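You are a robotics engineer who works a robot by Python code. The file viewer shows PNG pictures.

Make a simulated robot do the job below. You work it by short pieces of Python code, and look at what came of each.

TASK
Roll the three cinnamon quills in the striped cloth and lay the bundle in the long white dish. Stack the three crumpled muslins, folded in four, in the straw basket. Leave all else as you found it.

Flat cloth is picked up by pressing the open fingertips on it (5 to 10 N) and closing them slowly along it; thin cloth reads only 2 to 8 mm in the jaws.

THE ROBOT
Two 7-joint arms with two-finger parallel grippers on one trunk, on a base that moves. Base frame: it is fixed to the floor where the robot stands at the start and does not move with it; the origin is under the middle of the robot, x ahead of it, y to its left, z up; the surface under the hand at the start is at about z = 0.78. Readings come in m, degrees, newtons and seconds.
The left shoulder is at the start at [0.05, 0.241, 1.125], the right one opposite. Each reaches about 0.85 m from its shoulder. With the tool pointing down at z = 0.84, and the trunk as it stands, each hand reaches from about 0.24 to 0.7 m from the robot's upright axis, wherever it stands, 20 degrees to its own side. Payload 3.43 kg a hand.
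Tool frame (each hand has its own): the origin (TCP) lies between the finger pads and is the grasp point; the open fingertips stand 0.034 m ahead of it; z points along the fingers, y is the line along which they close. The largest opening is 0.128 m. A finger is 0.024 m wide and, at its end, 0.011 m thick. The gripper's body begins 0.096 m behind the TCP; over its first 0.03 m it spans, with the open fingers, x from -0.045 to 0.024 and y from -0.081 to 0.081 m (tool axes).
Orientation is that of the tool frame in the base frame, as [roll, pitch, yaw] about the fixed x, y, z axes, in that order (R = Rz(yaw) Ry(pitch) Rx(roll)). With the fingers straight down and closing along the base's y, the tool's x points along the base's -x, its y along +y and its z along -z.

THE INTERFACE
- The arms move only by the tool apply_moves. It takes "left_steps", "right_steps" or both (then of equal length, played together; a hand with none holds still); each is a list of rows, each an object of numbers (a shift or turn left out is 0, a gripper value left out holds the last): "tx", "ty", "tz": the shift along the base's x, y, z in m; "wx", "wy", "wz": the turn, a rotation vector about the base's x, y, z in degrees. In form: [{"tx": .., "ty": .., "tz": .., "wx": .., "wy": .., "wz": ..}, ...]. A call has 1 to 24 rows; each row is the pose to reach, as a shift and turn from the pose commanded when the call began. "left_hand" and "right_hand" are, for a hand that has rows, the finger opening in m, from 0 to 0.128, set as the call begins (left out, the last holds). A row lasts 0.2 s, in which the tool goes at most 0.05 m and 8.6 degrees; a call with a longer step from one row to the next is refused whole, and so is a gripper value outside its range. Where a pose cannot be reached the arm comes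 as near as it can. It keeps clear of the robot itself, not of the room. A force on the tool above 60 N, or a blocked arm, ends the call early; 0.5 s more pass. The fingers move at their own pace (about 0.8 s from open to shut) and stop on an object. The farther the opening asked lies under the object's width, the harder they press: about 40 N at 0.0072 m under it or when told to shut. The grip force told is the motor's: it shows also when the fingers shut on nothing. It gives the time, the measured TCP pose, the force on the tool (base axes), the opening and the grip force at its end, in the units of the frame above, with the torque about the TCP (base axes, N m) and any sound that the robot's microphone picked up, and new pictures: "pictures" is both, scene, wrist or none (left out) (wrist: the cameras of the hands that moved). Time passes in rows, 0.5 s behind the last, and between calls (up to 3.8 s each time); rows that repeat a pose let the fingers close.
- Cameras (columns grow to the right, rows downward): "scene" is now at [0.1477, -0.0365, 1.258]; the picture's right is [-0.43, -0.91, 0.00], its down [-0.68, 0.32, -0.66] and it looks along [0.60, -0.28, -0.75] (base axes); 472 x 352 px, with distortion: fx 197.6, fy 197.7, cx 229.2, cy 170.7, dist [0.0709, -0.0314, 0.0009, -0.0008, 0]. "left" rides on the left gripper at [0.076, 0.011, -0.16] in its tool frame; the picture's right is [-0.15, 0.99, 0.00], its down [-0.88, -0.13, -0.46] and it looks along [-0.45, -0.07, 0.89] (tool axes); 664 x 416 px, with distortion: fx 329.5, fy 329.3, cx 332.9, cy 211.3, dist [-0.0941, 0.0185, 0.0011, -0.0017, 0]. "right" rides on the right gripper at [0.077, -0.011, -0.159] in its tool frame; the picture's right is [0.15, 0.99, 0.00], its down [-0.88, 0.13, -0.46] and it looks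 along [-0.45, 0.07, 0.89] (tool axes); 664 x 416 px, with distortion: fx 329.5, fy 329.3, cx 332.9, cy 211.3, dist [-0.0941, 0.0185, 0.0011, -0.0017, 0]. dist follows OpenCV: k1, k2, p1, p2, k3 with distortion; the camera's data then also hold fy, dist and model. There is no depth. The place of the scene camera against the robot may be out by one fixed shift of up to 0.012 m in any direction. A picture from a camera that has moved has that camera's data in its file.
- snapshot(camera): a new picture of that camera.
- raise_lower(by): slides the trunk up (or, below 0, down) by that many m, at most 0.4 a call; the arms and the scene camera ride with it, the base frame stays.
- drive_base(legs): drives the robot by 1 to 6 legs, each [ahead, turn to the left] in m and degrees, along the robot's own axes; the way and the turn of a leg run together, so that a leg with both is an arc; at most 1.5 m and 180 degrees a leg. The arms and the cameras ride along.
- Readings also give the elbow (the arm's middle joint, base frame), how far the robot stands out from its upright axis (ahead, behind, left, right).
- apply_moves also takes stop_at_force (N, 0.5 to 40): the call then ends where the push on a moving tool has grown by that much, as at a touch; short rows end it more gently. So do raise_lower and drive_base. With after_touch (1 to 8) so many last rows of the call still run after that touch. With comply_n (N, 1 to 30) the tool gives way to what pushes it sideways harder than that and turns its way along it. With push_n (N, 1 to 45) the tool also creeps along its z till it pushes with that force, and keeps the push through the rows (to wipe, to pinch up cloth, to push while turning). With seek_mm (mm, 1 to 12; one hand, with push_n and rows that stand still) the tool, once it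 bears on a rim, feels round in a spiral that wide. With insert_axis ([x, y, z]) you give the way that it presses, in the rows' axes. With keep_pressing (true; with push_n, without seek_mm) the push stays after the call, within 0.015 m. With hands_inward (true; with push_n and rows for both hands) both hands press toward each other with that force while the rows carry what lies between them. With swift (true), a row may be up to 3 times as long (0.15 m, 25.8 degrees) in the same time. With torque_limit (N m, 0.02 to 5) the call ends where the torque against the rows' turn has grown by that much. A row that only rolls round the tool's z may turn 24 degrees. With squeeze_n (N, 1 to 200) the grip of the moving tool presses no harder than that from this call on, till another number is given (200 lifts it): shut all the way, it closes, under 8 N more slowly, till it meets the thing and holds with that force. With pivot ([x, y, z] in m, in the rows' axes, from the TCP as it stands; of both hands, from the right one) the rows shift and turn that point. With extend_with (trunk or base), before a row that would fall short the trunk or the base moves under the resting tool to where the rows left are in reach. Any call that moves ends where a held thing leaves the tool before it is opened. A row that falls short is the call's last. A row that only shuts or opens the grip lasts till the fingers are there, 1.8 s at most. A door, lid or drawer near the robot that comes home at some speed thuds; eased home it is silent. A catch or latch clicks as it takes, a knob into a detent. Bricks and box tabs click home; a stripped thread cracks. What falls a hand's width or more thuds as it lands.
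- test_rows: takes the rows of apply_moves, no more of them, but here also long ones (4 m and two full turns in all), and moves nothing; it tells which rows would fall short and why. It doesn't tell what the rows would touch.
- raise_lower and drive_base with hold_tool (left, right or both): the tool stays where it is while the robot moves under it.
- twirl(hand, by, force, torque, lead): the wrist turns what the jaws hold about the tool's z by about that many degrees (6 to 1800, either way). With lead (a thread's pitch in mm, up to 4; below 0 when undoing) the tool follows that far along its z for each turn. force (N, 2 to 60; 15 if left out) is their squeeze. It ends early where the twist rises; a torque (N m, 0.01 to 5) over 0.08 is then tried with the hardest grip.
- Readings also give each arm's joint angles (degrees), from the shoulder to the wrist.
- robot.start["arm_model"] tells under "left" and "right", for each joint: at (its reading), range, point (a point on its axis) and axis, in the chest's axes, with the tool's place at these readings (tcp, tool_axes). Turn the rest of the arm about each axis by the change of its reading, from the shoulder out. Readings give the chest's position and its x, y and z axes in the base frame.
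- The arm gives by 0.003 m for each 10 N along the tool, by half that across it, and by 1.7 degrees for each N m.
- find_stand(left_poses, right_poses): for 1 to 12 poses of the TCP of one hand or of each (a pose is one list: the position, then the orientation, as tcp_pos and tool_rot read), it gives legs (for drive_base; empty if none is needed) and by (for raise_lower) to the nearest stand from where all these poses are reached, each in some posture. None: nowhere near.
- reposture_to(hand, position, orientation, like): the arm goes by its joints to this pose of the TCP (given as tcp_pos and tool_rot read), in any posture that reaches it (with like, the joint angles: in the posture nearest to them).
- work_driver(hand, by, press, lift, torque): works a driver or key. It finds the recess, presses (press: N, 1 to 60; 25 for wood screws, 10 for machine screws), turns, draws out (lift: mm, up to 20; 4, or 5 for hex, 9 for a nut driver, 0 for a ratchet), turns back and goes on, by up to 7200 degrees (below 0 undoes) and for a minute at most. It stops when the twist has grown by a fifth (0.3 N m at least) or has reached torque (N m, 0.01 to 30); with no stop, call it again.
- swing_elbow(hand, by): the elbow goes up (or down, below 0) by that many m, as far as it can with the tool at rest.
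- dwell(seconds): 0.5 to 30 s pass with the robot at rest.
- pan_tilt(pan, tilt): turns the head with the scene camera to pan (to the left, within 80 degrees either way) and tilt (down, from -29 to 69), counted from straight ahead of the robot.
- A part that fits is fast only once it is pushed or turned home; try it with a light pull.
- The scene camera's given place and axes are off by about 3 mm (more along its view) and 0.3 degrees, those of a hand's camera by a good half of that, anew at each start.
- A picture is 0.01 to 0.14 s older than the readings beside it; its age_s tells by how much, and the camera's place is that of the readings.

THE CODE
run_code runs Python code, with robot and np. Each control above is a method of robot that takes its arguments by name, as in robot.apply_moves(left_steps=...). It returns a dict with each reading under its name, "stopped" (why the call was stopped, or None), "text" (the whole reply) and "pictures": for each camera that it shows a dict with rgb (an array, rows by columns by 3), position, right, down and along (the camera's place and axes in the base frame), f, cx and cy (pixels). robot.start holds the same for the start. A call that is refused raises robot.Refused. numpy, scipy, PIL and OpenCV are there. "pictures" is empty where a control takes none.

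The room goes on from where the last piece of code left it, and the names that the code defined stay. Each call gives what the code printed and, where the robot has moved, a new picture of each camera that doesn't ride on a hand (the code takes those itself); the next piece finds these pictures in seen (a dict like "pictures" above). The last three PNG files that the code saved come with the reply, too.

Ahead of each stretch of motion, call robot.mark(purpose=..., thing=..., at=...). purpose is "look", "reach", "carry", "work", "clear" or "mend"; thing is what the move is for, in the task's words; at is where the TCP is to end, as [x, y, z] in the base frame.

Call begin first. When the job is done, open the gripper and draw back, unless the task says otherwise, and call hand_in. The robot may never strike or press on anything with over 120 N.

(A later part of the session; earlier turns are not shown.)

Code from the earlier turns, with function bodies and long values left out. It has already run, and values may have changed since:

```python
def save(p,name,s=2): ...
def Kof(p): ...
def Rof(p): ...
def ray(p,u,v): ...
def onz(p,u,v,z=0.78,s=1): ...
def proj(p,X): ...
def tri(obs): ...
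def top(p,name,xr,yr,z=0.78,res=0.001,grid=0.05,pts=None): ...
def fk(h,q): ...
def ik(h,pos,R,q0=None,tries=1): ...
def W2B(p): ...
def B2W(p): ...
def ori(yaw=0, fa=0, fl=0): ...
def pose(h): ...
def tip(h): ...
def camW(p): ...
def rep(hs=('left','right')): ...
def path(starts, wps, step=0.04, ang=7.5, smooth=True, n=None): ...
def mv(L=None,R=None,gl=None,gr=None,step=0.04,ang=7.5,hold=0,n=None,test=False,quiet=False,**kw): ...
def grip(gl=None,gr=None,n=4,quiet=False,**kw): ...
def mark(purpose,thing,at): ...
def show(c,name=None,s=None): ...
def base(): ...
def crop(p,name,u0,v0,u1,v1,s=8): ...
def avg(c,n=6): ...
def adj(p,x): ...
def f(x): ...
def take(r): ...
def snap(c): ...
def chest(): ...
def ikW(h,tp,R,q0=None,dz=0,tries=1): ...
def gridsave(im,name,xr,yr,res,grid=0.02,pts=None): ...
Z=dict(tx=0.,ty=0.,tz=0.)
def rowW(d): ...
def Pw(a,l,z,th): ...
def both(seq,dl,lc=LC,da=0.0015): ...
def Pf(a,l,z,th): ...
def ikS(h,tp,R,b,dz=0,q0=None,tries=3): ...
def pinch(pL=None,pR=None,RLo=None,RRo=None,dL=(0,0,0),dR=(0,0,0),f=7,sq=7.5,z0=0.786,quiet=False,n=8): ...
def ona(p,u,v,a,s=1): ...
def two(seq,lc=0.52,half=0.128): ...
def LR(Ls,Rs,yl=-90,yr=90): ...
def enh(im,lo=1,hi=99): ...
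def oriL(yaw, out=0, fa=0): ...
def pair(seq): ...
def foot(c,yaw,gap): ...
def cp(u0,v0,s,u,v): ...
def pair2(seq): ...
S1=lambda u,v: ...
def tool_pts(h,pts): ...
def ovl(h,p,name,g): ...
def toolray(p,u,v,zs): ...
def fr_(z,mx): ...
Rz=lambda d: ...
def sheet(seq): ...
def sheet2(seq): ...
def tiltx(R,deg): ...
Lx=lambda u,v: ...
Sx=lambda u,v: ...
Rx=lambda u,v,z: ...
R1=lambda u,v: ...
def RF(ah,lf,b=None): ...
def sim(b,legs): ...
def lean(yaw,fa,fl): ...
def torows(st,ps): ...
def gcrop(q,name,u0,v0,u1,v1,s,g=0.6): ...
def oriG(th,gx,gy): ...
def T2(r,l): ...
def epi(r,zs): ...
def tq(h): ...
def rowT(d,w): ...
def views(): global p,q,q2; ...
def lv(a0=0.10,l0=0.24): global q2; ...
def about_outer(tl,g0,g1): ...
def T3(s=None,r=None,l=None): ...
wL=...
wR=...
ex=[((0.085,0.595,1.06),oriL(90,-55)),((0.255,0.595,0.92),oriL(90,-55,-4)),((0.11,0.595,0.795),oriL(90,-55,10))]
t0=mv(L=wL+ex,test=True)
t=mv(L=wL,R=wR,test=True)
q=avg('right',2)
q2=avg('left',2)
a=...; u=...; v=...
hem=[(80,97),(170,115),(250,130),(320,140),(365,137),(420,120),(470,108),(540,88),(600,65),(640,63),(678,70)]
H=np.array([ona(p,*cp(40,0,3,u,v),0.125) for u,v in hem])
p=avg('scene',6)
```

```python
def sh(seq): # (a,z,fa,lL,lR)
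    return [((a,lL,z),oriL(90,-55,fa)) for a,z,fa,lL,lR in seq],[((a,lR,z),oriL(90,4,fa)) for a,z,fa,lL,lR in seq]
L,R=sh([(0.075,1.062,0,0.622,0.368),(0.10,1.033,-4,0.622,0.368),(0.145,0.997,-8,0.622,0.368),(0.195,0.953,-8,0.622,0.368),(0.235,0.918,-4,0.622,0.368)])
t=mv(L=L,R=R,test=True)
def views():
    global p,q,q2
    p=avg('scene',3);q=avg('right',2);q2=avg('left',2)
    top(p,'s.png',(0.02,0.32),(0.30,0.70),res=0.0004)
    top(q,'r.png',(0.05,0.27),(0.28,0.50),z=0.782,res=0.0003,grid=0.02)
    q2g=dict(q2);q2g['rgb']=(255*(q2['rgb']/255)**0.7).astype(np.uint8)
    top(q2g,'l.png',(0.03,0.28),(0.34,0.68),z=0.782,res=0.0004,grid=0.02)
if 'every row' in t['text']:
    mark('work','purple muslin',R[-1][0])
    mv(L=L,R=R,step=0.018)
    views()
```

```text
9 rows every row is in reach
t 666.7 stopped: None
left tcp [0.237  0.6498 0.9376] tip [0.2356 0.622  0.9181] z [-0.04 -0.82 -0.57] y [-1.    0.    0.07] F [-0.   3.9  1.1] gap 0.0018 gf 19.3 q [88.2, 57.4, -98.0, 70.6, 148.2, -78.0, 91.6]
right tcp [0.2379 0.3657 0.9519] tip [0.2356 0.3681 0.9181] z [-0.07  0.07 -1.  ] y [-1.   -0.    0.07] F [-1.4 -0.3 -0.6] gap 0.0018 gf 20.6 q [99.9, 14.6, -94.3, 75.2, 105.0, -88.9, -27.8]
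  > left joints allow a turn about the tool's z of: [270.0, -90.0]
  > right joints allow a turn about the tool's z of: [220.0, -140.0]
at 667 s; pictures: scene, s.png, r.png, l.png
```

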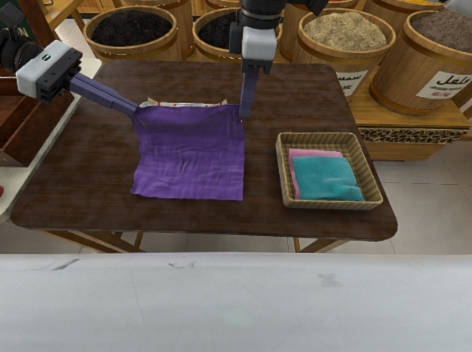

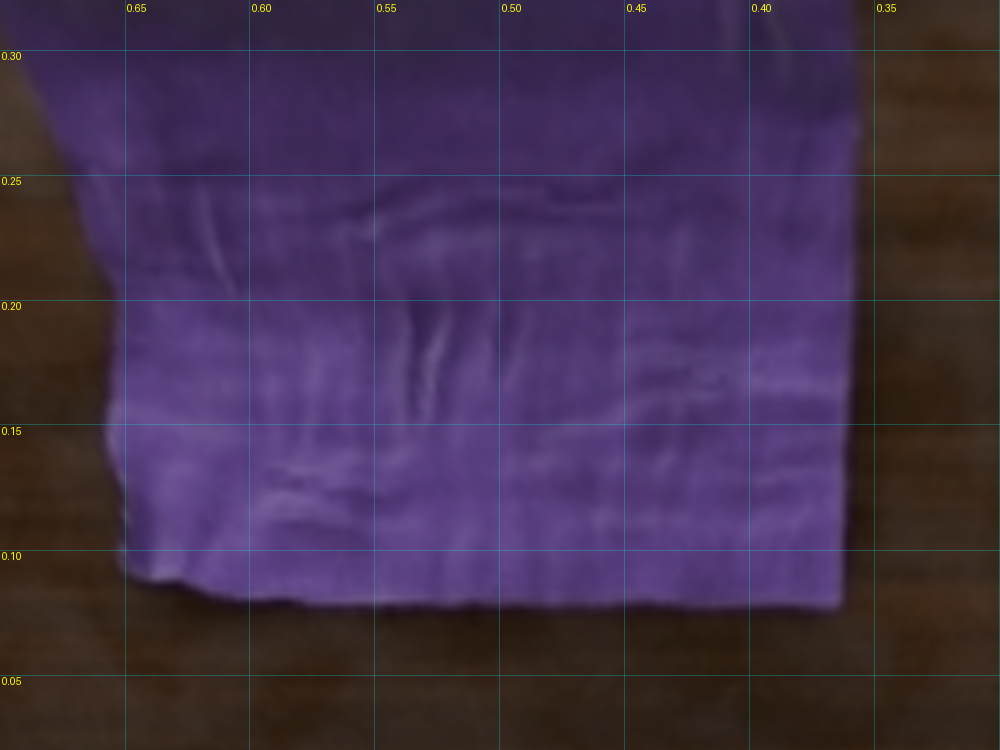

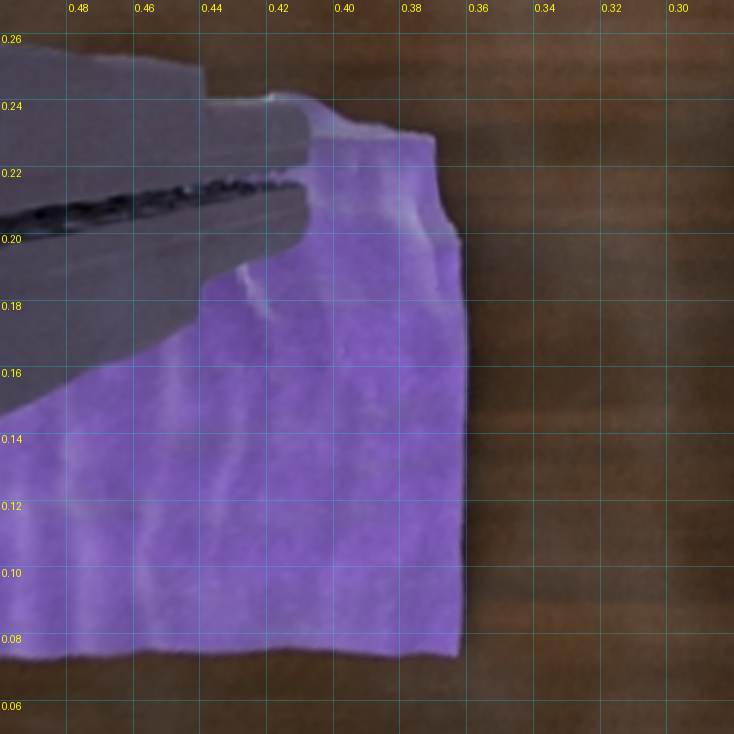

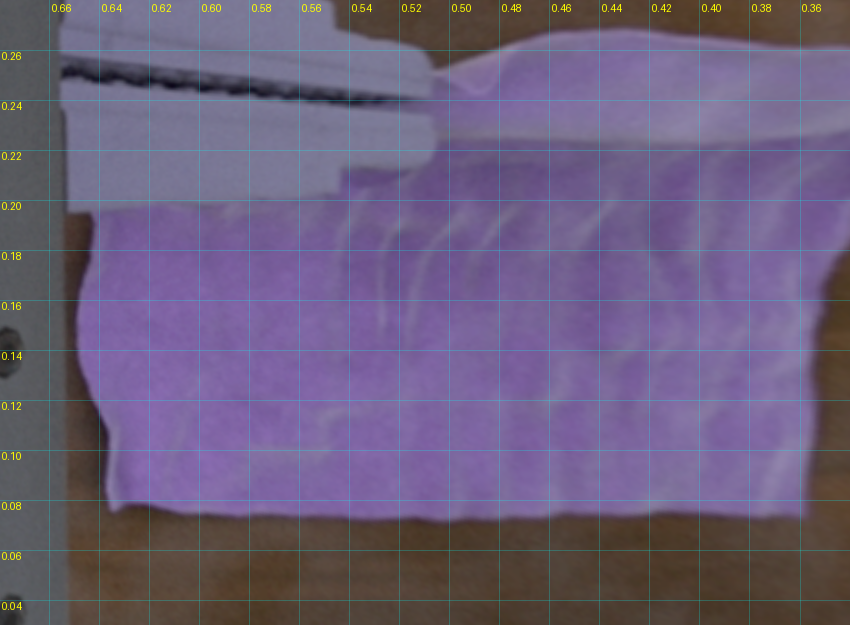

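```python
seq=[(0.226,0.904,0,0.904),(0.19,0.869,7,0.869),(0.15,0.829,12,0.829),(0.12,0.803,14,0.808),(0.099,0.792,11,0.7995)]
lR=[0.370,0.372,0.374,0.375,0.375]
L=[((a+(0.005 if i>2 else 0.002),l_+0.254,zl),oriL(90,-55,fa)) for i,((a,z,fa,zl),l_) in enumerate(zip(seq,lR))]
R=[((a,l_,z),oriL(90,4,fa)) for (a,z,fa,zl),l_ in zip(seq,lR)]
t=mv(L=L,R=R,test=True)
if 'every row' in t['text']:
    mark('work','purple muslin',R[-1][0])
    mv(L=L,R=R,step=0.016)
    views()
```

```text
6 rows every row is in reach
t 669.9 stopped: None
left tcp [0.0998 0.6572 0.8186] tip [0.1036 0.6293 0.7996] z [ 0.11 -0.82 -0.56] y [-0.98 -0.   -0.19] F [0.8 3.9 0.2] gap 0.0018 gf 19.8 q [67.2, 81.3, -99.2, 101.9, 147.9, -50.6, 63.4]
right tcp [0.0923 0.3728 0.8246] tip [0.0986 0.3751 0.7913] z [ 0.19  0.07 -0.98] y [-0.98  0.   -0.19] F [ 0.7  0.8 -0.3] gap 0.0018 gf 20.0 q [93.1, 18.2, -108.2, 119.5, 72.0, -72.6, 16.8]
  > left joints allow a turn about the tool's z of: [240.0, -110.0]
  > right joints allow a turn about the tool's z of: [180.0, -190.0]
at 670 s; pictures: scene, s.png, r.png, l.png
```

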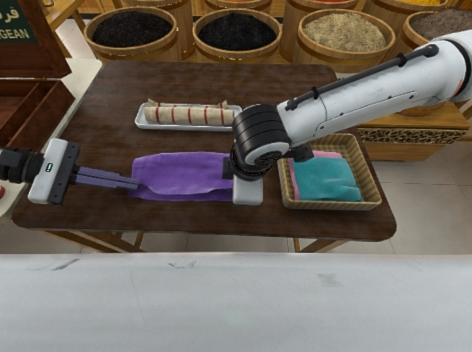

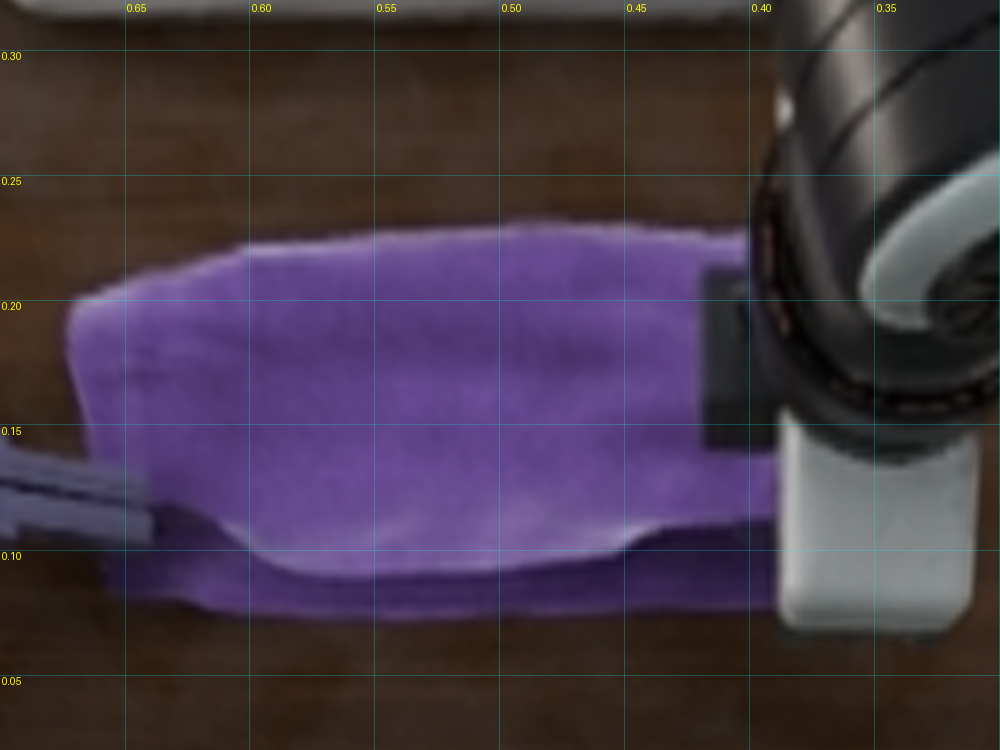

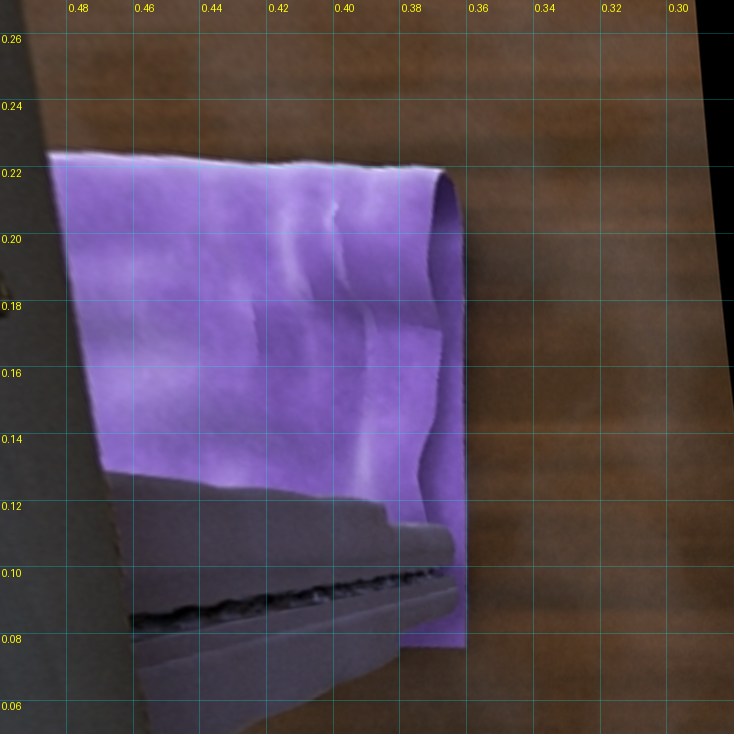

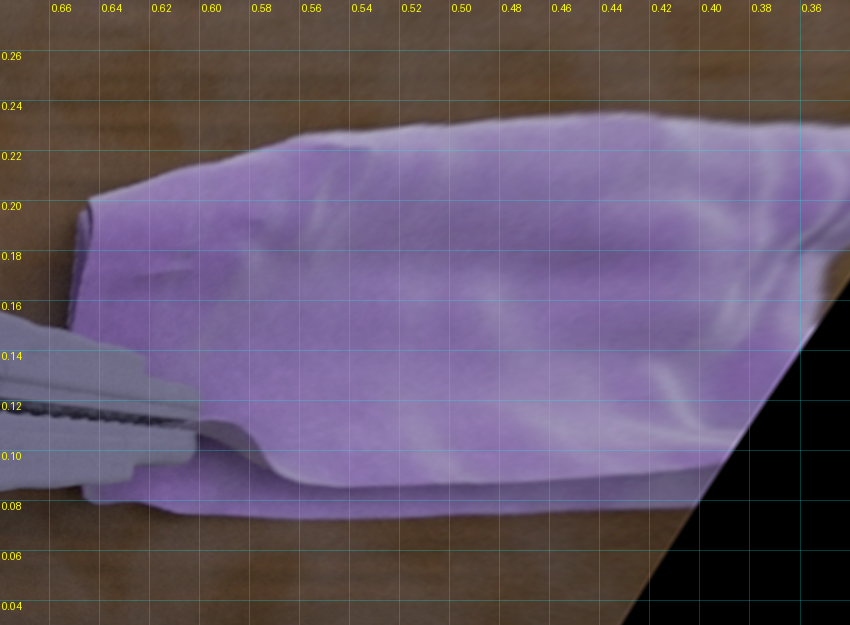

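```python
print(rep())
views()
```

```text
t 669.9 stopped: None
left tcp [0.0998 0.6572 0.8186] tip [0.1036 0.6293 0.7996] z [ 0.11 -0.82 -0.56] y [-0.98 -0.   -0.19] F [0.8 3.9 0.2] gap 0.0018 gf 19.8 q [67.2, 81.3, -99.2, 101.9, 147.9, -50.6, 63.4]
right tcp [0.0923 0.3728 0.8246] tip [0.0986 0.3751 0.7913] z [ 0.19  0.07 -0.98] y [-0.98  0.   -0.19] F [ 0.7  0.8 -0.3] gap 0.0018 gf 20.0 q [93.1, 18.2, -108.2, 119.5, 72.0, -72.6, 16.8]
  > left joints allow a turn about the tool's z of: [240.0, -110.0]
  > right joints allow a turn about the tool's z of: [180.0, -190.0]
None
at 670 s; pictures: s.png, r.png, l.png
```

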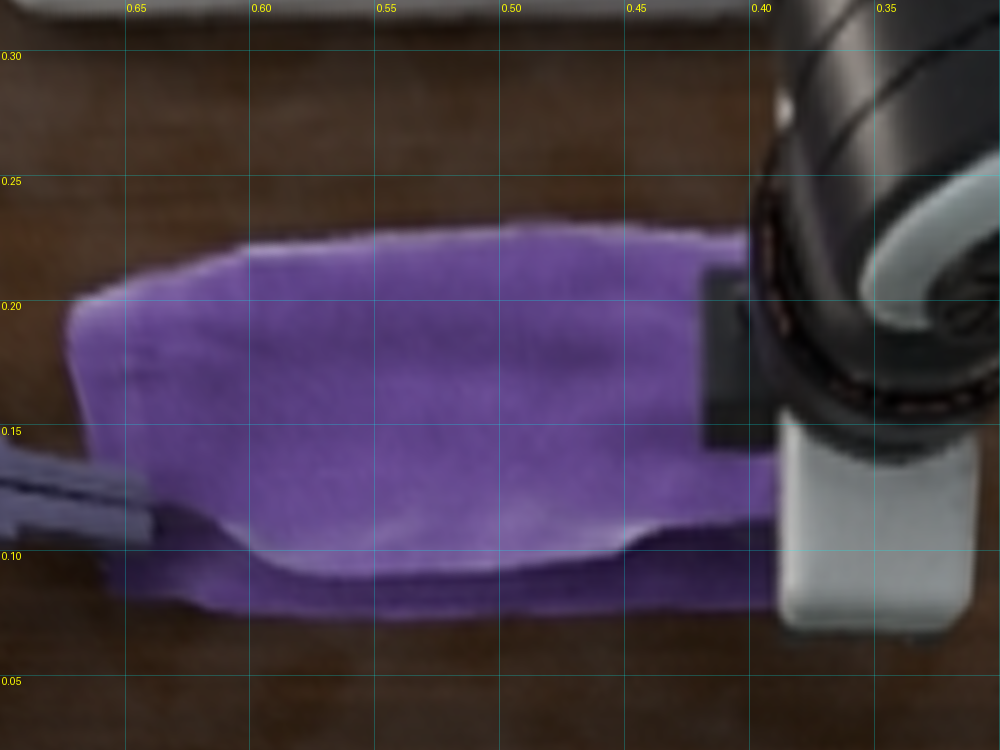

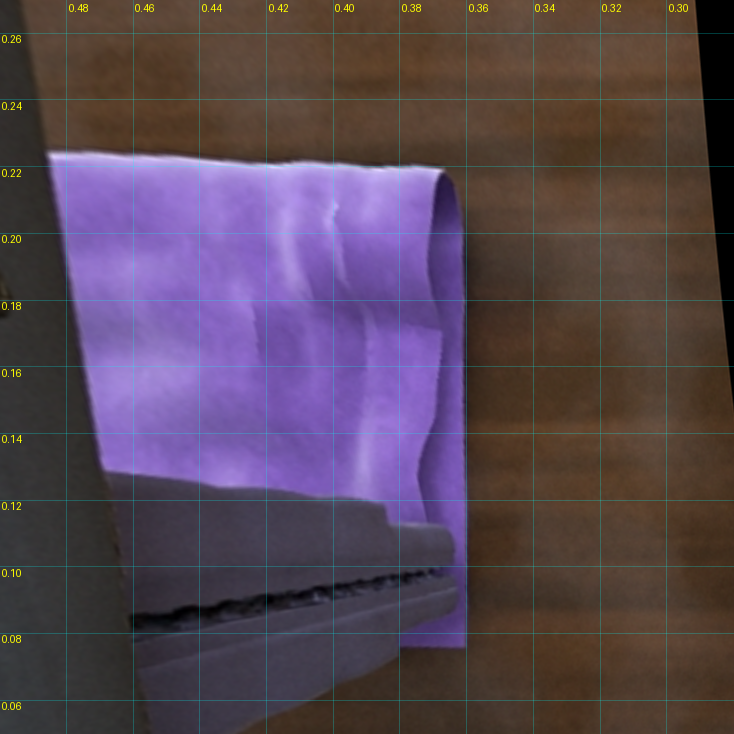

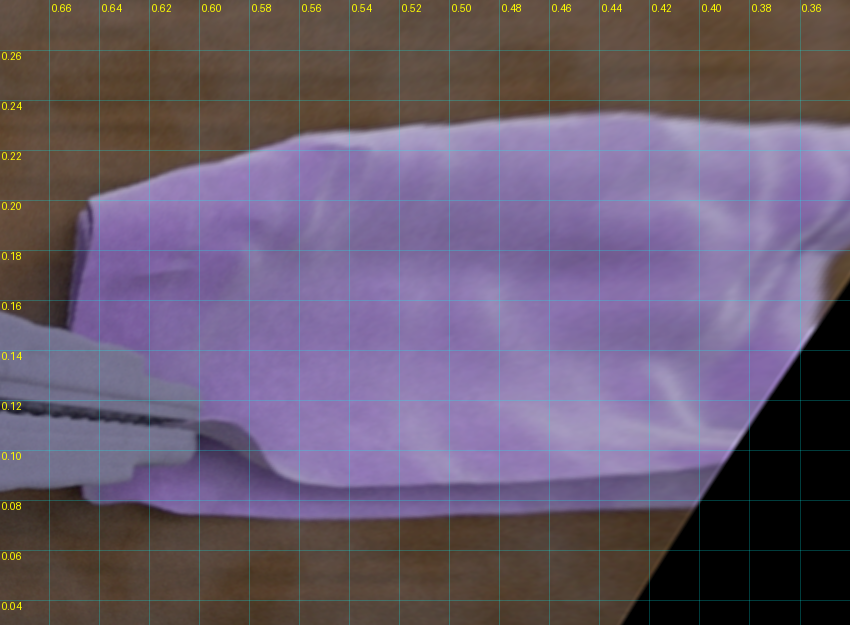

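```python
tl=tip('left');tr=tip('right');RL=pose('left')[1];RR=pose('right')[1]
mark('clear','purple muslin, first fold',tr+[-0.02,0,0.04])
mv(L=[(tl+[-0.006,0,0.0],RL)],R=[(tr+[-0.006,0,0.0],RR)],n=1,quiet=True)
Lr=[rowW([-0.003*i,0,0.0008*i]) for i in range(1,5)]
r=take(robot.apply_moves(left_steps=Lr,right_steps=Lr,left_hand=0.042,right_hand=0.042));rep()
views()
```

```text
t 671.7 stopped: None
left tcp [0.0816 0.6572 0.8214] tip [0.0854 0.6293 0.8024] z [ 0.11 -0.82 -0.56] y [-0.98 -0.   -0.19] F [0.3 2.6 0.1] gap 0.0418 gf 0.0 q [66.4, 84.4, -99.2, 105.5, 147.3, -49.7, 63.0]
right tcp [0.0747 0.3729 0.8283] tip [0.0811 0.3752 0.795 ] z [ 0.19  0.07 -0.98] y [-0.98  0.   -0.19] F [ 0.9  0.2 -2. ] gap 0.0418 gf 0.0 q [93.3, 17.6, -107.9, 122.6, 71.4, -74.0, 20.4]
  > left joints allow a turn about the tool's z of: [230.0, -110.0]
  > right joints allow a turn about the tool's z of: [170.0, -200.0]
at 672 s; pictures: scene, s.png, r.png, l.png
```

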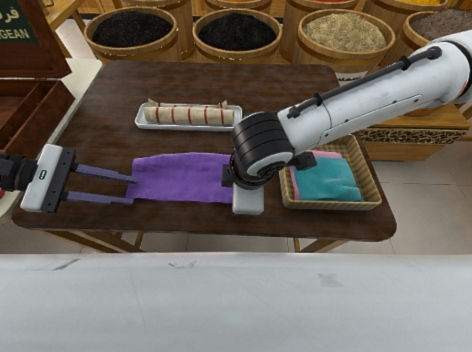

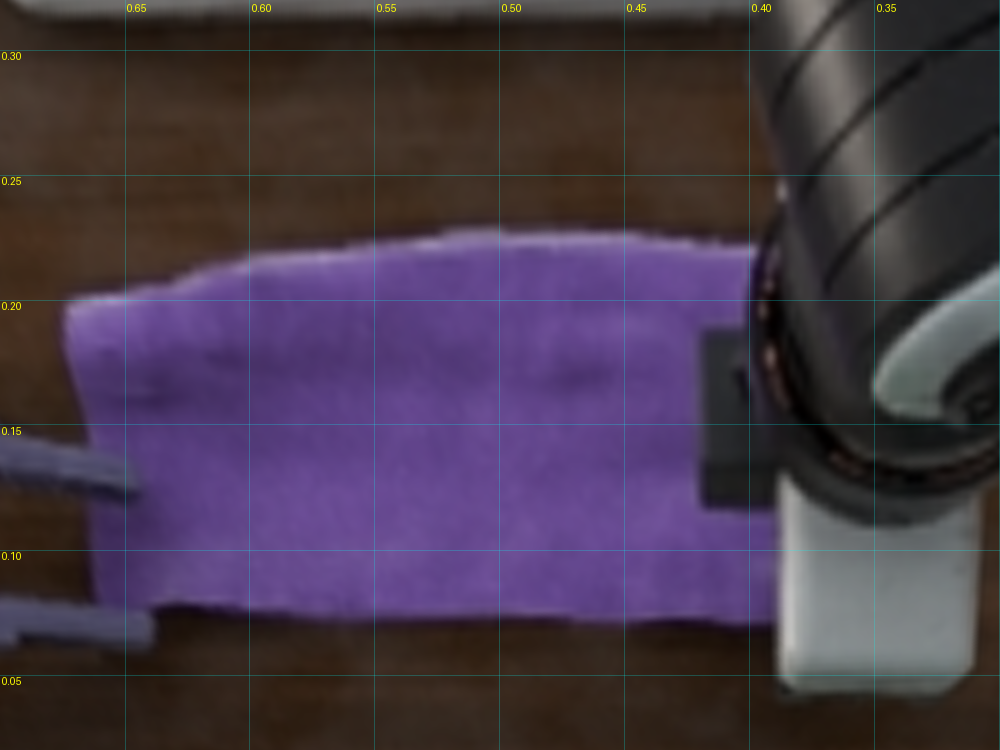

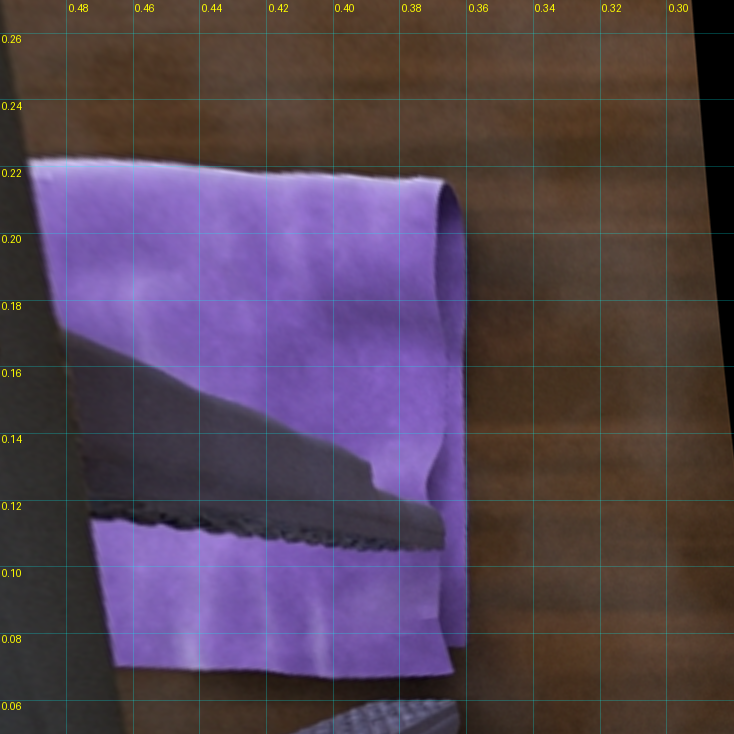

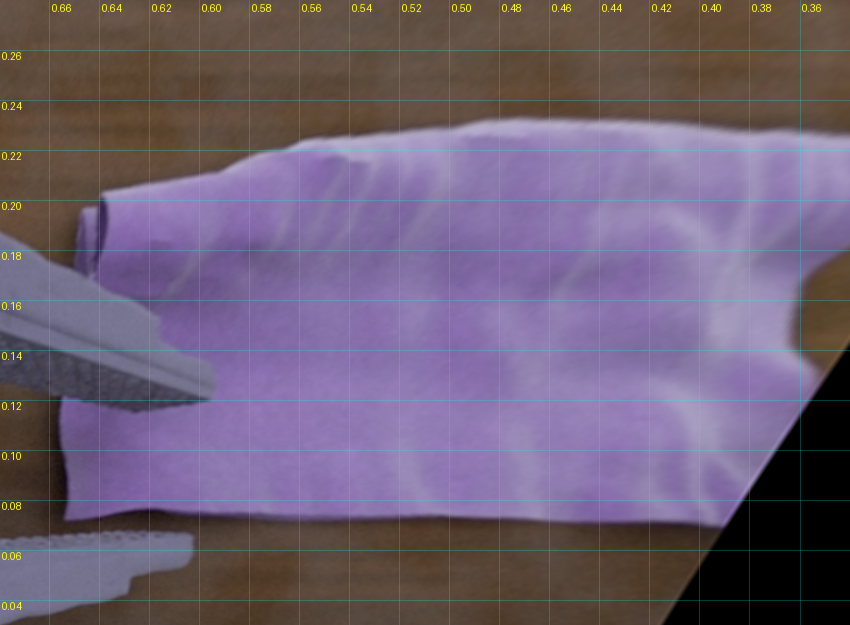

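```python
q2=avg('left',4);q=avg('right',4)
uv=proj(q2,np.array([[0.19,0.645,0.785]]));print(uv)
gcrop(q2,'l.png',0,0,664,416,1.6,0.7)
u,v=uv[0];gcrop(q2,'l2.png',int(max(0,u-110)),int(max(0,v-90)),int(min(664,u+110)),int(min(416,v+90)),4,0.6)
gcrop(q,'r.png',0,0,664,416,1.6,0.8)
```

```text
[[206.57522949 243.09482041]]
Traceback (most recent call last):
  File "code299", line 3, in <module>
    gcrop(q2,'l.png',0,0,664,416,1.6,0.7)
    ~~~~~^^^^^^^^^^^^^^^^^^^^^^^^^^^^^^^^
  File "code207", line 4, in gcrop
    Image.fromarray(im[v0:v1,u0:u1]).resize(((u1-u0)*s,(v1-v0)*s),Image.BICUBIC).save(name)
    ~~~~~~~~~~~~~~~~~~~~~~~~~~~~~~~~~~~~~~~^^^^^^^^^^^^^^^^^^^^^^^^^^^^^^^^^^^^^
TypeError: 'float' object cannot be interpreted as an integer
at 672 s; pictures: none, as the robot has not moved
```

```python
gcrop(q2,'l.png',0,0,664,416,2,0.7)
u,v=uv[0];gcrop(q2,'l2.png',int(max(0,u-110)),int(max(0,v-90)),int(min(664,u+110)),int(min(416,v+90)),4,0.6)
gcrop(q,'r.png',0,0,664,416,2,0.8)
```

```text
at 672 s; pictures: l.png, l2.png, r.png
```

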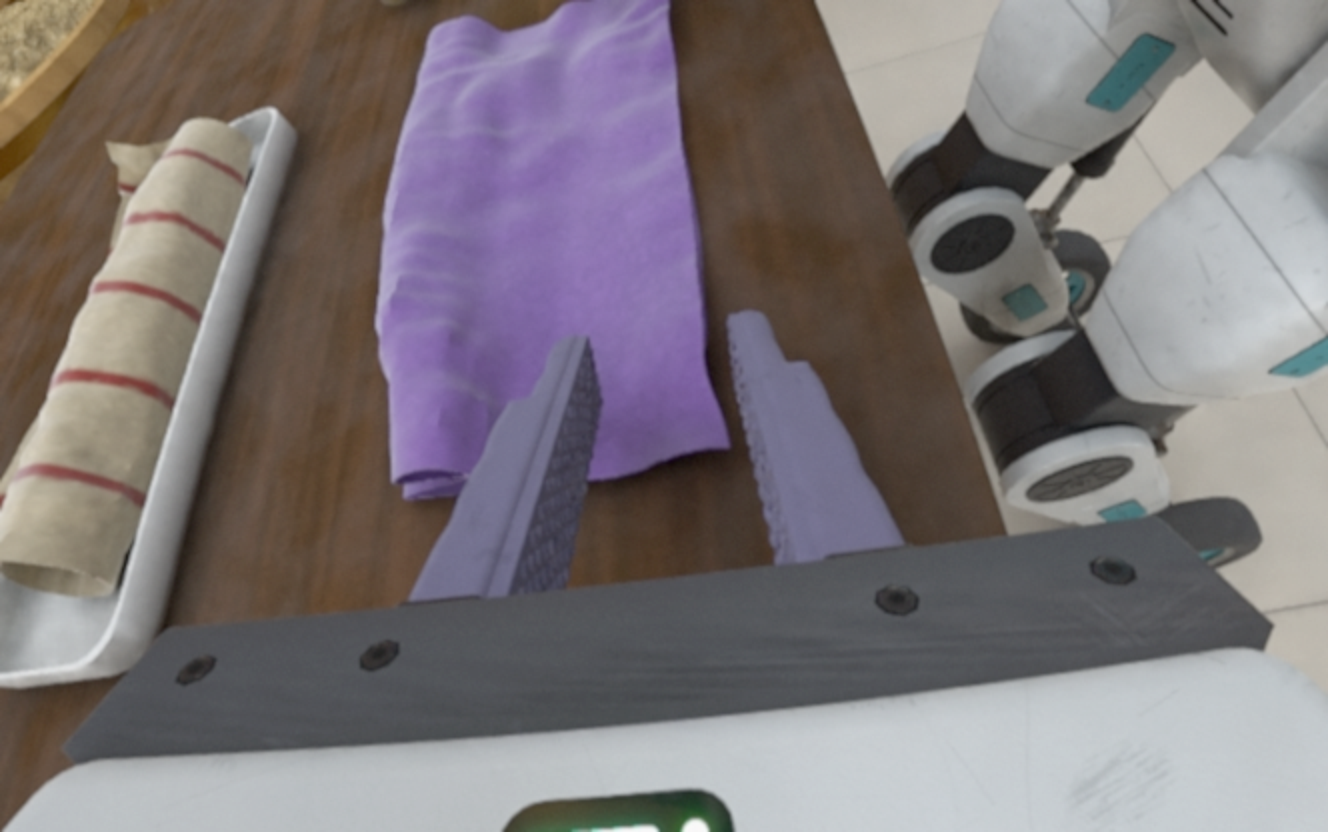

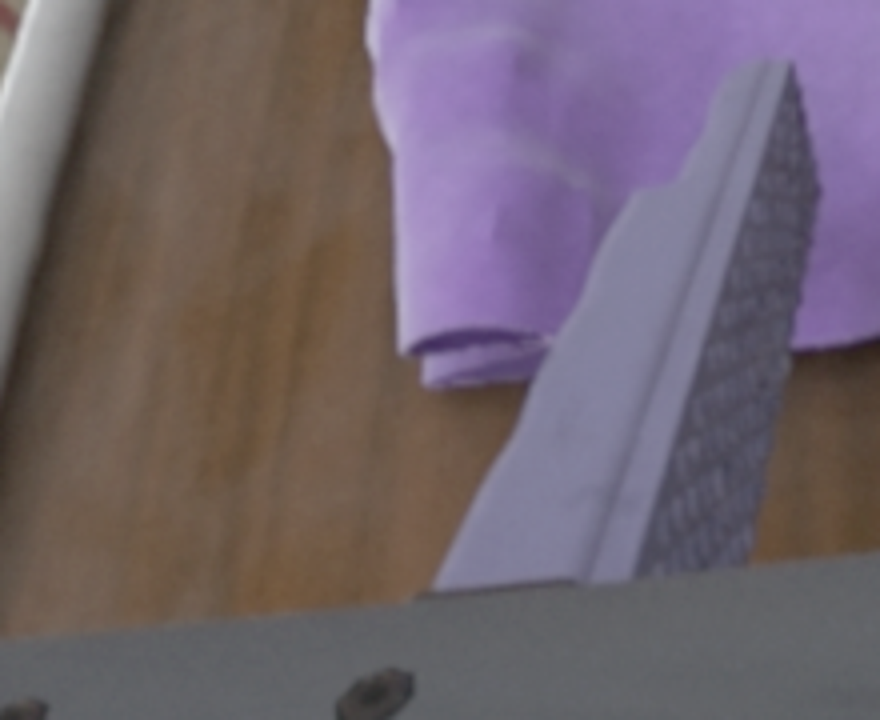

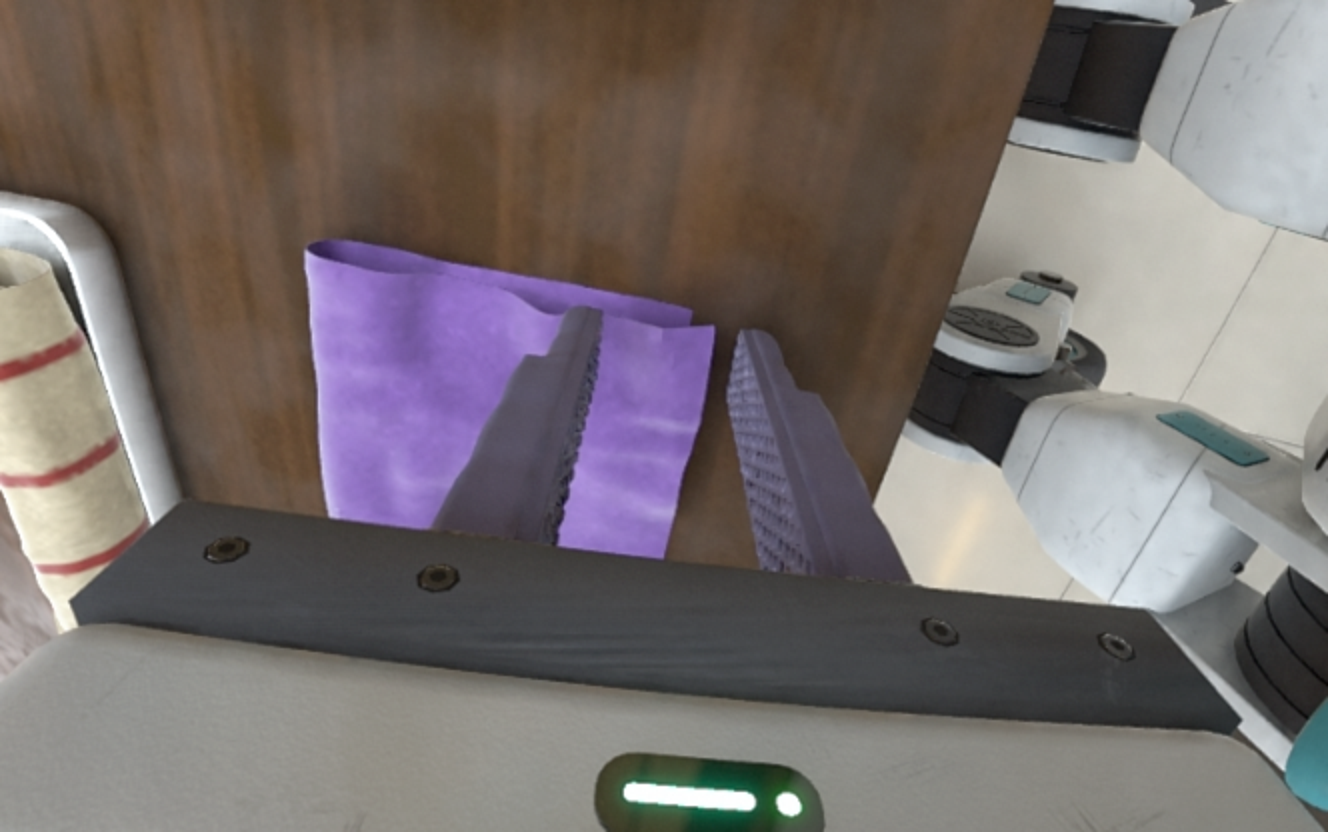

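```python
tl=tip('left');tr=tip('right')
RRf=oriL(177,3,0)
L=[(tl+[0,0.005,0.04],oriL(88,-52,10)),((0.075,0.61,0.88),oriL(55,-28,5)),((0.065,0.56,0.88),oriL(2,1,0))]
R=[(tr+[0.005,0,0.035],oriL(93,4,9)),((0.13,0.385,0.84),oriL(130,3,4)),((0.18,0.397,0.825),RRf)]
t=mv(L=L,R=R,test=True)
if 'every row' in t['text']:
    mark('reach','purple muslin, fold side of its right end',(0.193,0.397,0.783))
    mv(L=L,R=R,gr=0.034,gl=0.06)
    q=avg('right',3);p=avg('scene',3);q2=avg('left',2)
    top(q,'r.png',(0.04,0.26),(0.29,0.51),z=0.783,res=0.00025,grid=0.02,pts=foot(np.array([0.193,0.397,0.783]),177,0.034))
    top(p,'s.png',(0.02,0.32),(0.30,0.70),res=0.0004)
    gcrop(q,'r2.png',0,0,664,416,2,0.8)
```

```text
16 rows every row is in reach
t 675.4 stopped: None
left tcp [0.0649 0.5602 0.9139] tip [0.0655 0.5603 0.8799] z [ 0.02  0.   -1.  ] y [-0.04  1.    0.  ] F [ 0.9  1.  -0.2] gap 0.0598 gf 0.1 q [96.9, 48.8, -93.0, 130.7, 93.7, -88.8, 82.1]
right tcp [0.1815 0.3972 0.8586] tip [0.1795 0.3973 0.8247] z [-0.06  0.   -1.  ] y [-0.05 -1.   -0.  ] F [ 0.1 -0.9 -1.2] gap 0.0338 gf 0.1 q [93.2, 10.6, -100.6, 85.1, 97.3, -81.0, -101.7]
  > left joints allow a turn about the tool's z of: [250.0, -90.0]
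  > right joints allow a turn about the tool's z of: [280.0, -70.0]
at 675 s; pictures: scene, r.png, s.png, r2.png
```

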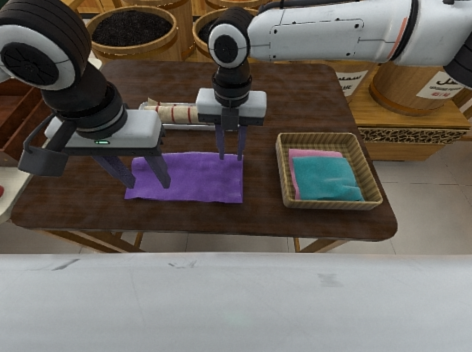

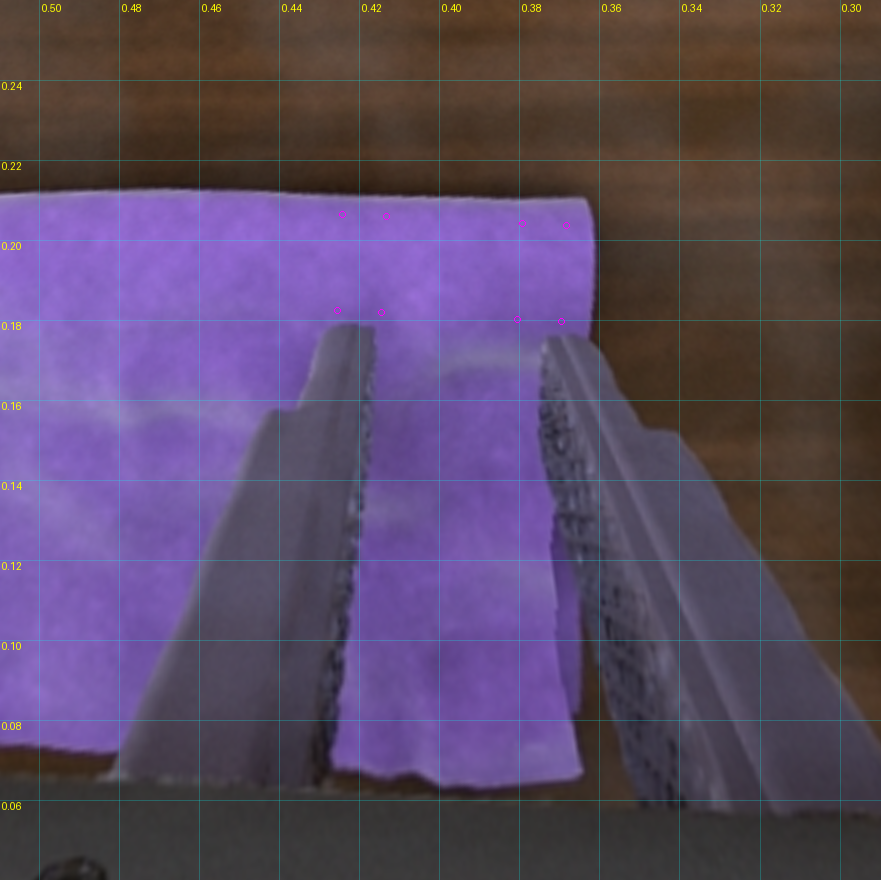

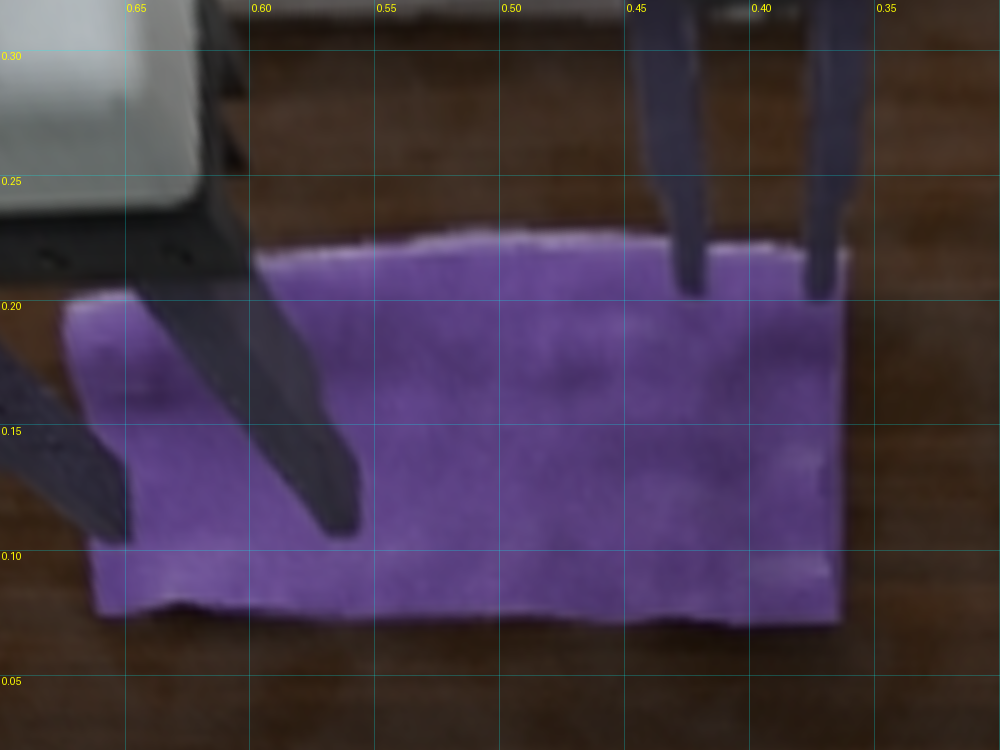

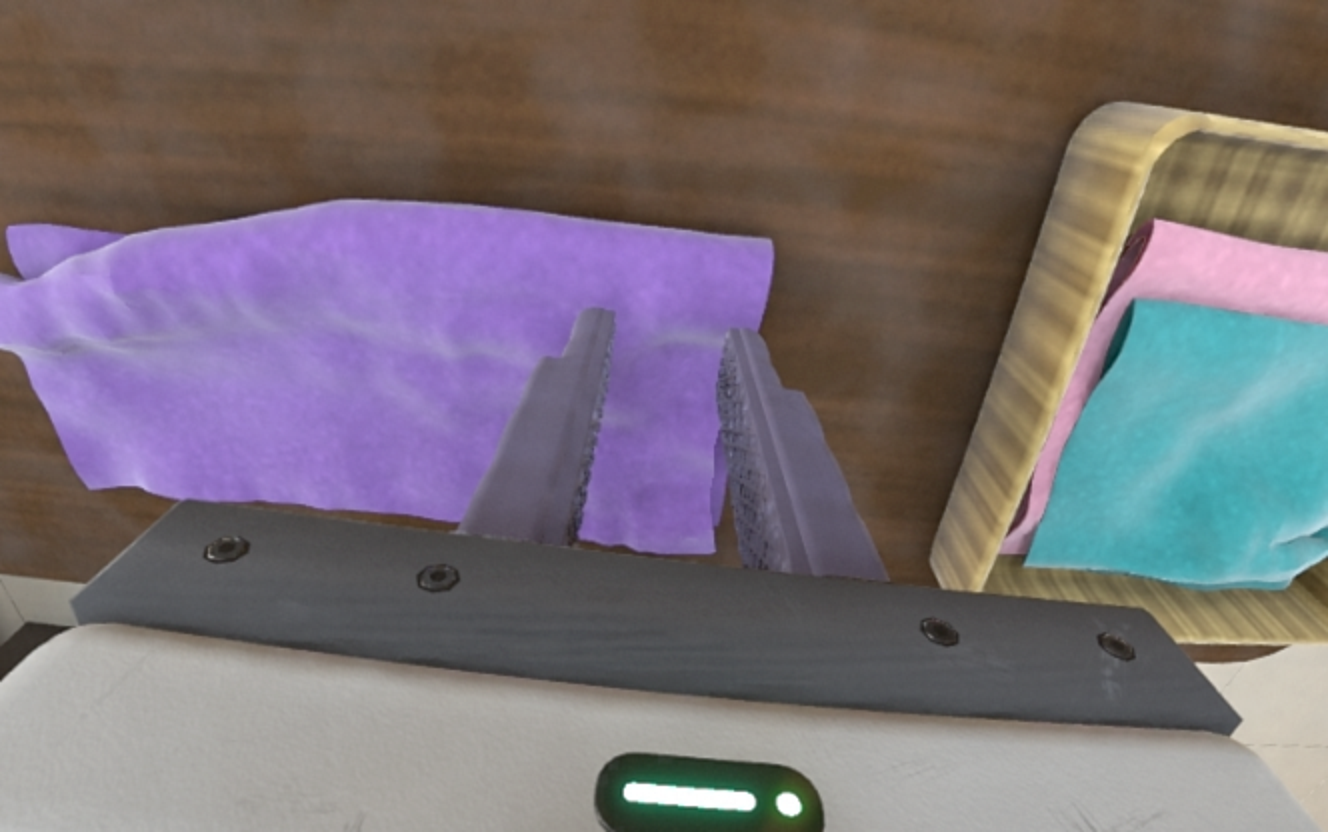

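```python
RRf=oriL(178,2,0)
mv(R=[((0.190,0.396,0.797),RRf),((0.197,0.396,0.789),RRf),((0.1975,0.396,0.7845),RRf)],step=0.012,quiet=True)
take(robot.apply_moves(push_n=8,keep_pressing=True,right_steps=[Z]*4));rep(['right']);print(tq('right'))
q=avg('right',2)
top(q,'r0.png',(0.06,0.26),(0.30,0.50),z=0.783,res=0.00025,grid=0.02,pts=foot(tip('right'),178,0.034))
```

```text
t 677.8 stopped: None
right tcp [0.1989 0.3964 0.8158] tip [0.1982 0.3963 0.7818] z [-0.02 -0.   -1.  ] y [-0.03 -1.    0.  ] F [-1.  -1.4  9.5] gap 0.0339 gf 0.8 q [88.8, 9.2, -102.8, 80.9, 92.2, -77.4, -104.7]
  > right joints allow a turn about the tool's z of: [280.0, -60.0]
[-0.113 -0.137  0.11 ]
at 678 s; pictures: scene, r0.png
```

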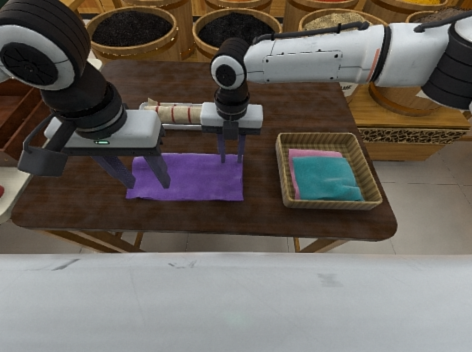

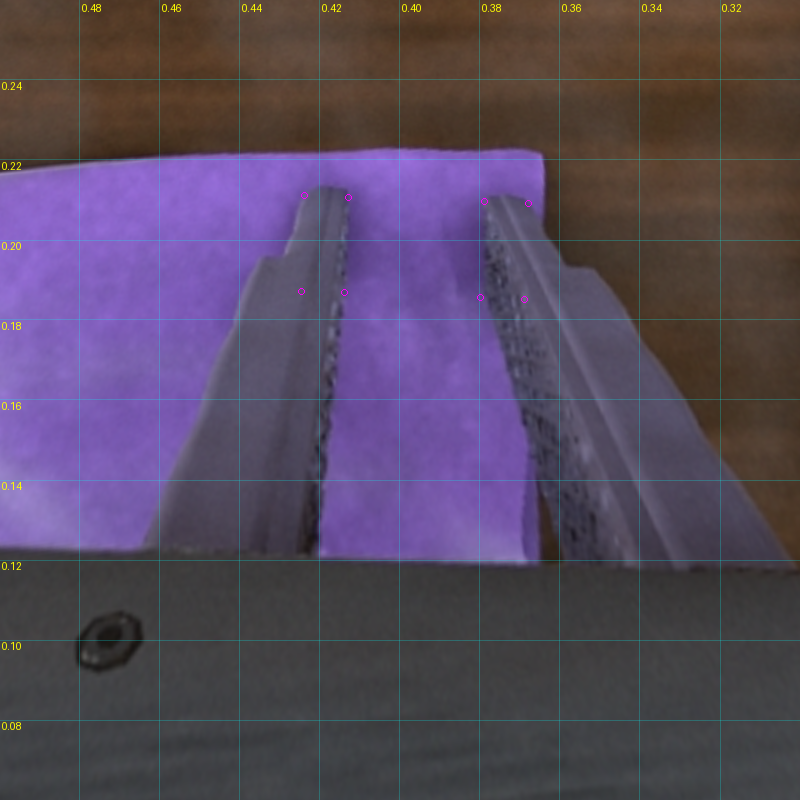

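```python
take(robot.apply_moves(push_n=8,squeeze_n=7.5,right_hand=0.0,right_steps=[Z]*9));rep(['right'])
grip(gr=0.0,n=1,squeeze_n=20)
q=avg('right',2);p=avg('scene',4);q2=avg('left',3)
top(q,'r.png',(0.08,0.26),(0.31,0.49),z=0.783,res=0.00022,grid=0.02)
top(p,'s.png',(0.03,0.26),(0.30,0.53),res=0.0003,grid=0.02)
gcrop(q2,'l.png',0,0,664,416,2,0.7)
```

```text
t 682.2 stopped: None
right tcp [0.1988 0.3965 0.8161] tip [0.1979 0.3965 0.7821] z [-0.03  0.   -1.  ] y [-0.03 -1.   -0.  ] F [-0.7 -1.5  8.1] gap 0.0037 gf 16.3 q [88.7, 9.2, -102.6, 80.8, 92.3, -77.6, -104.9]
  > right joints allow a turn about the tool's z of: [280.0, -60.0]
t 683.3 stopped: None
right tcp [0.1987 0.3964 0.8161] tip [0.1979 0.3965 0.7821] z [-0.02  0.   -1.  ] y [-0.03 -1.    0.  ] F [ 0.2 -1.   7.6] gap 0.0034 gf 22.1 q [88.7, 9.4, -102.6, 81.1, 92.0, -77.5, -104.7]
  > right joints allow a turn about the tool's z of: [280.0, -60.0]
at 683 s; pictures: scene, r.png, s.png, l.png
```

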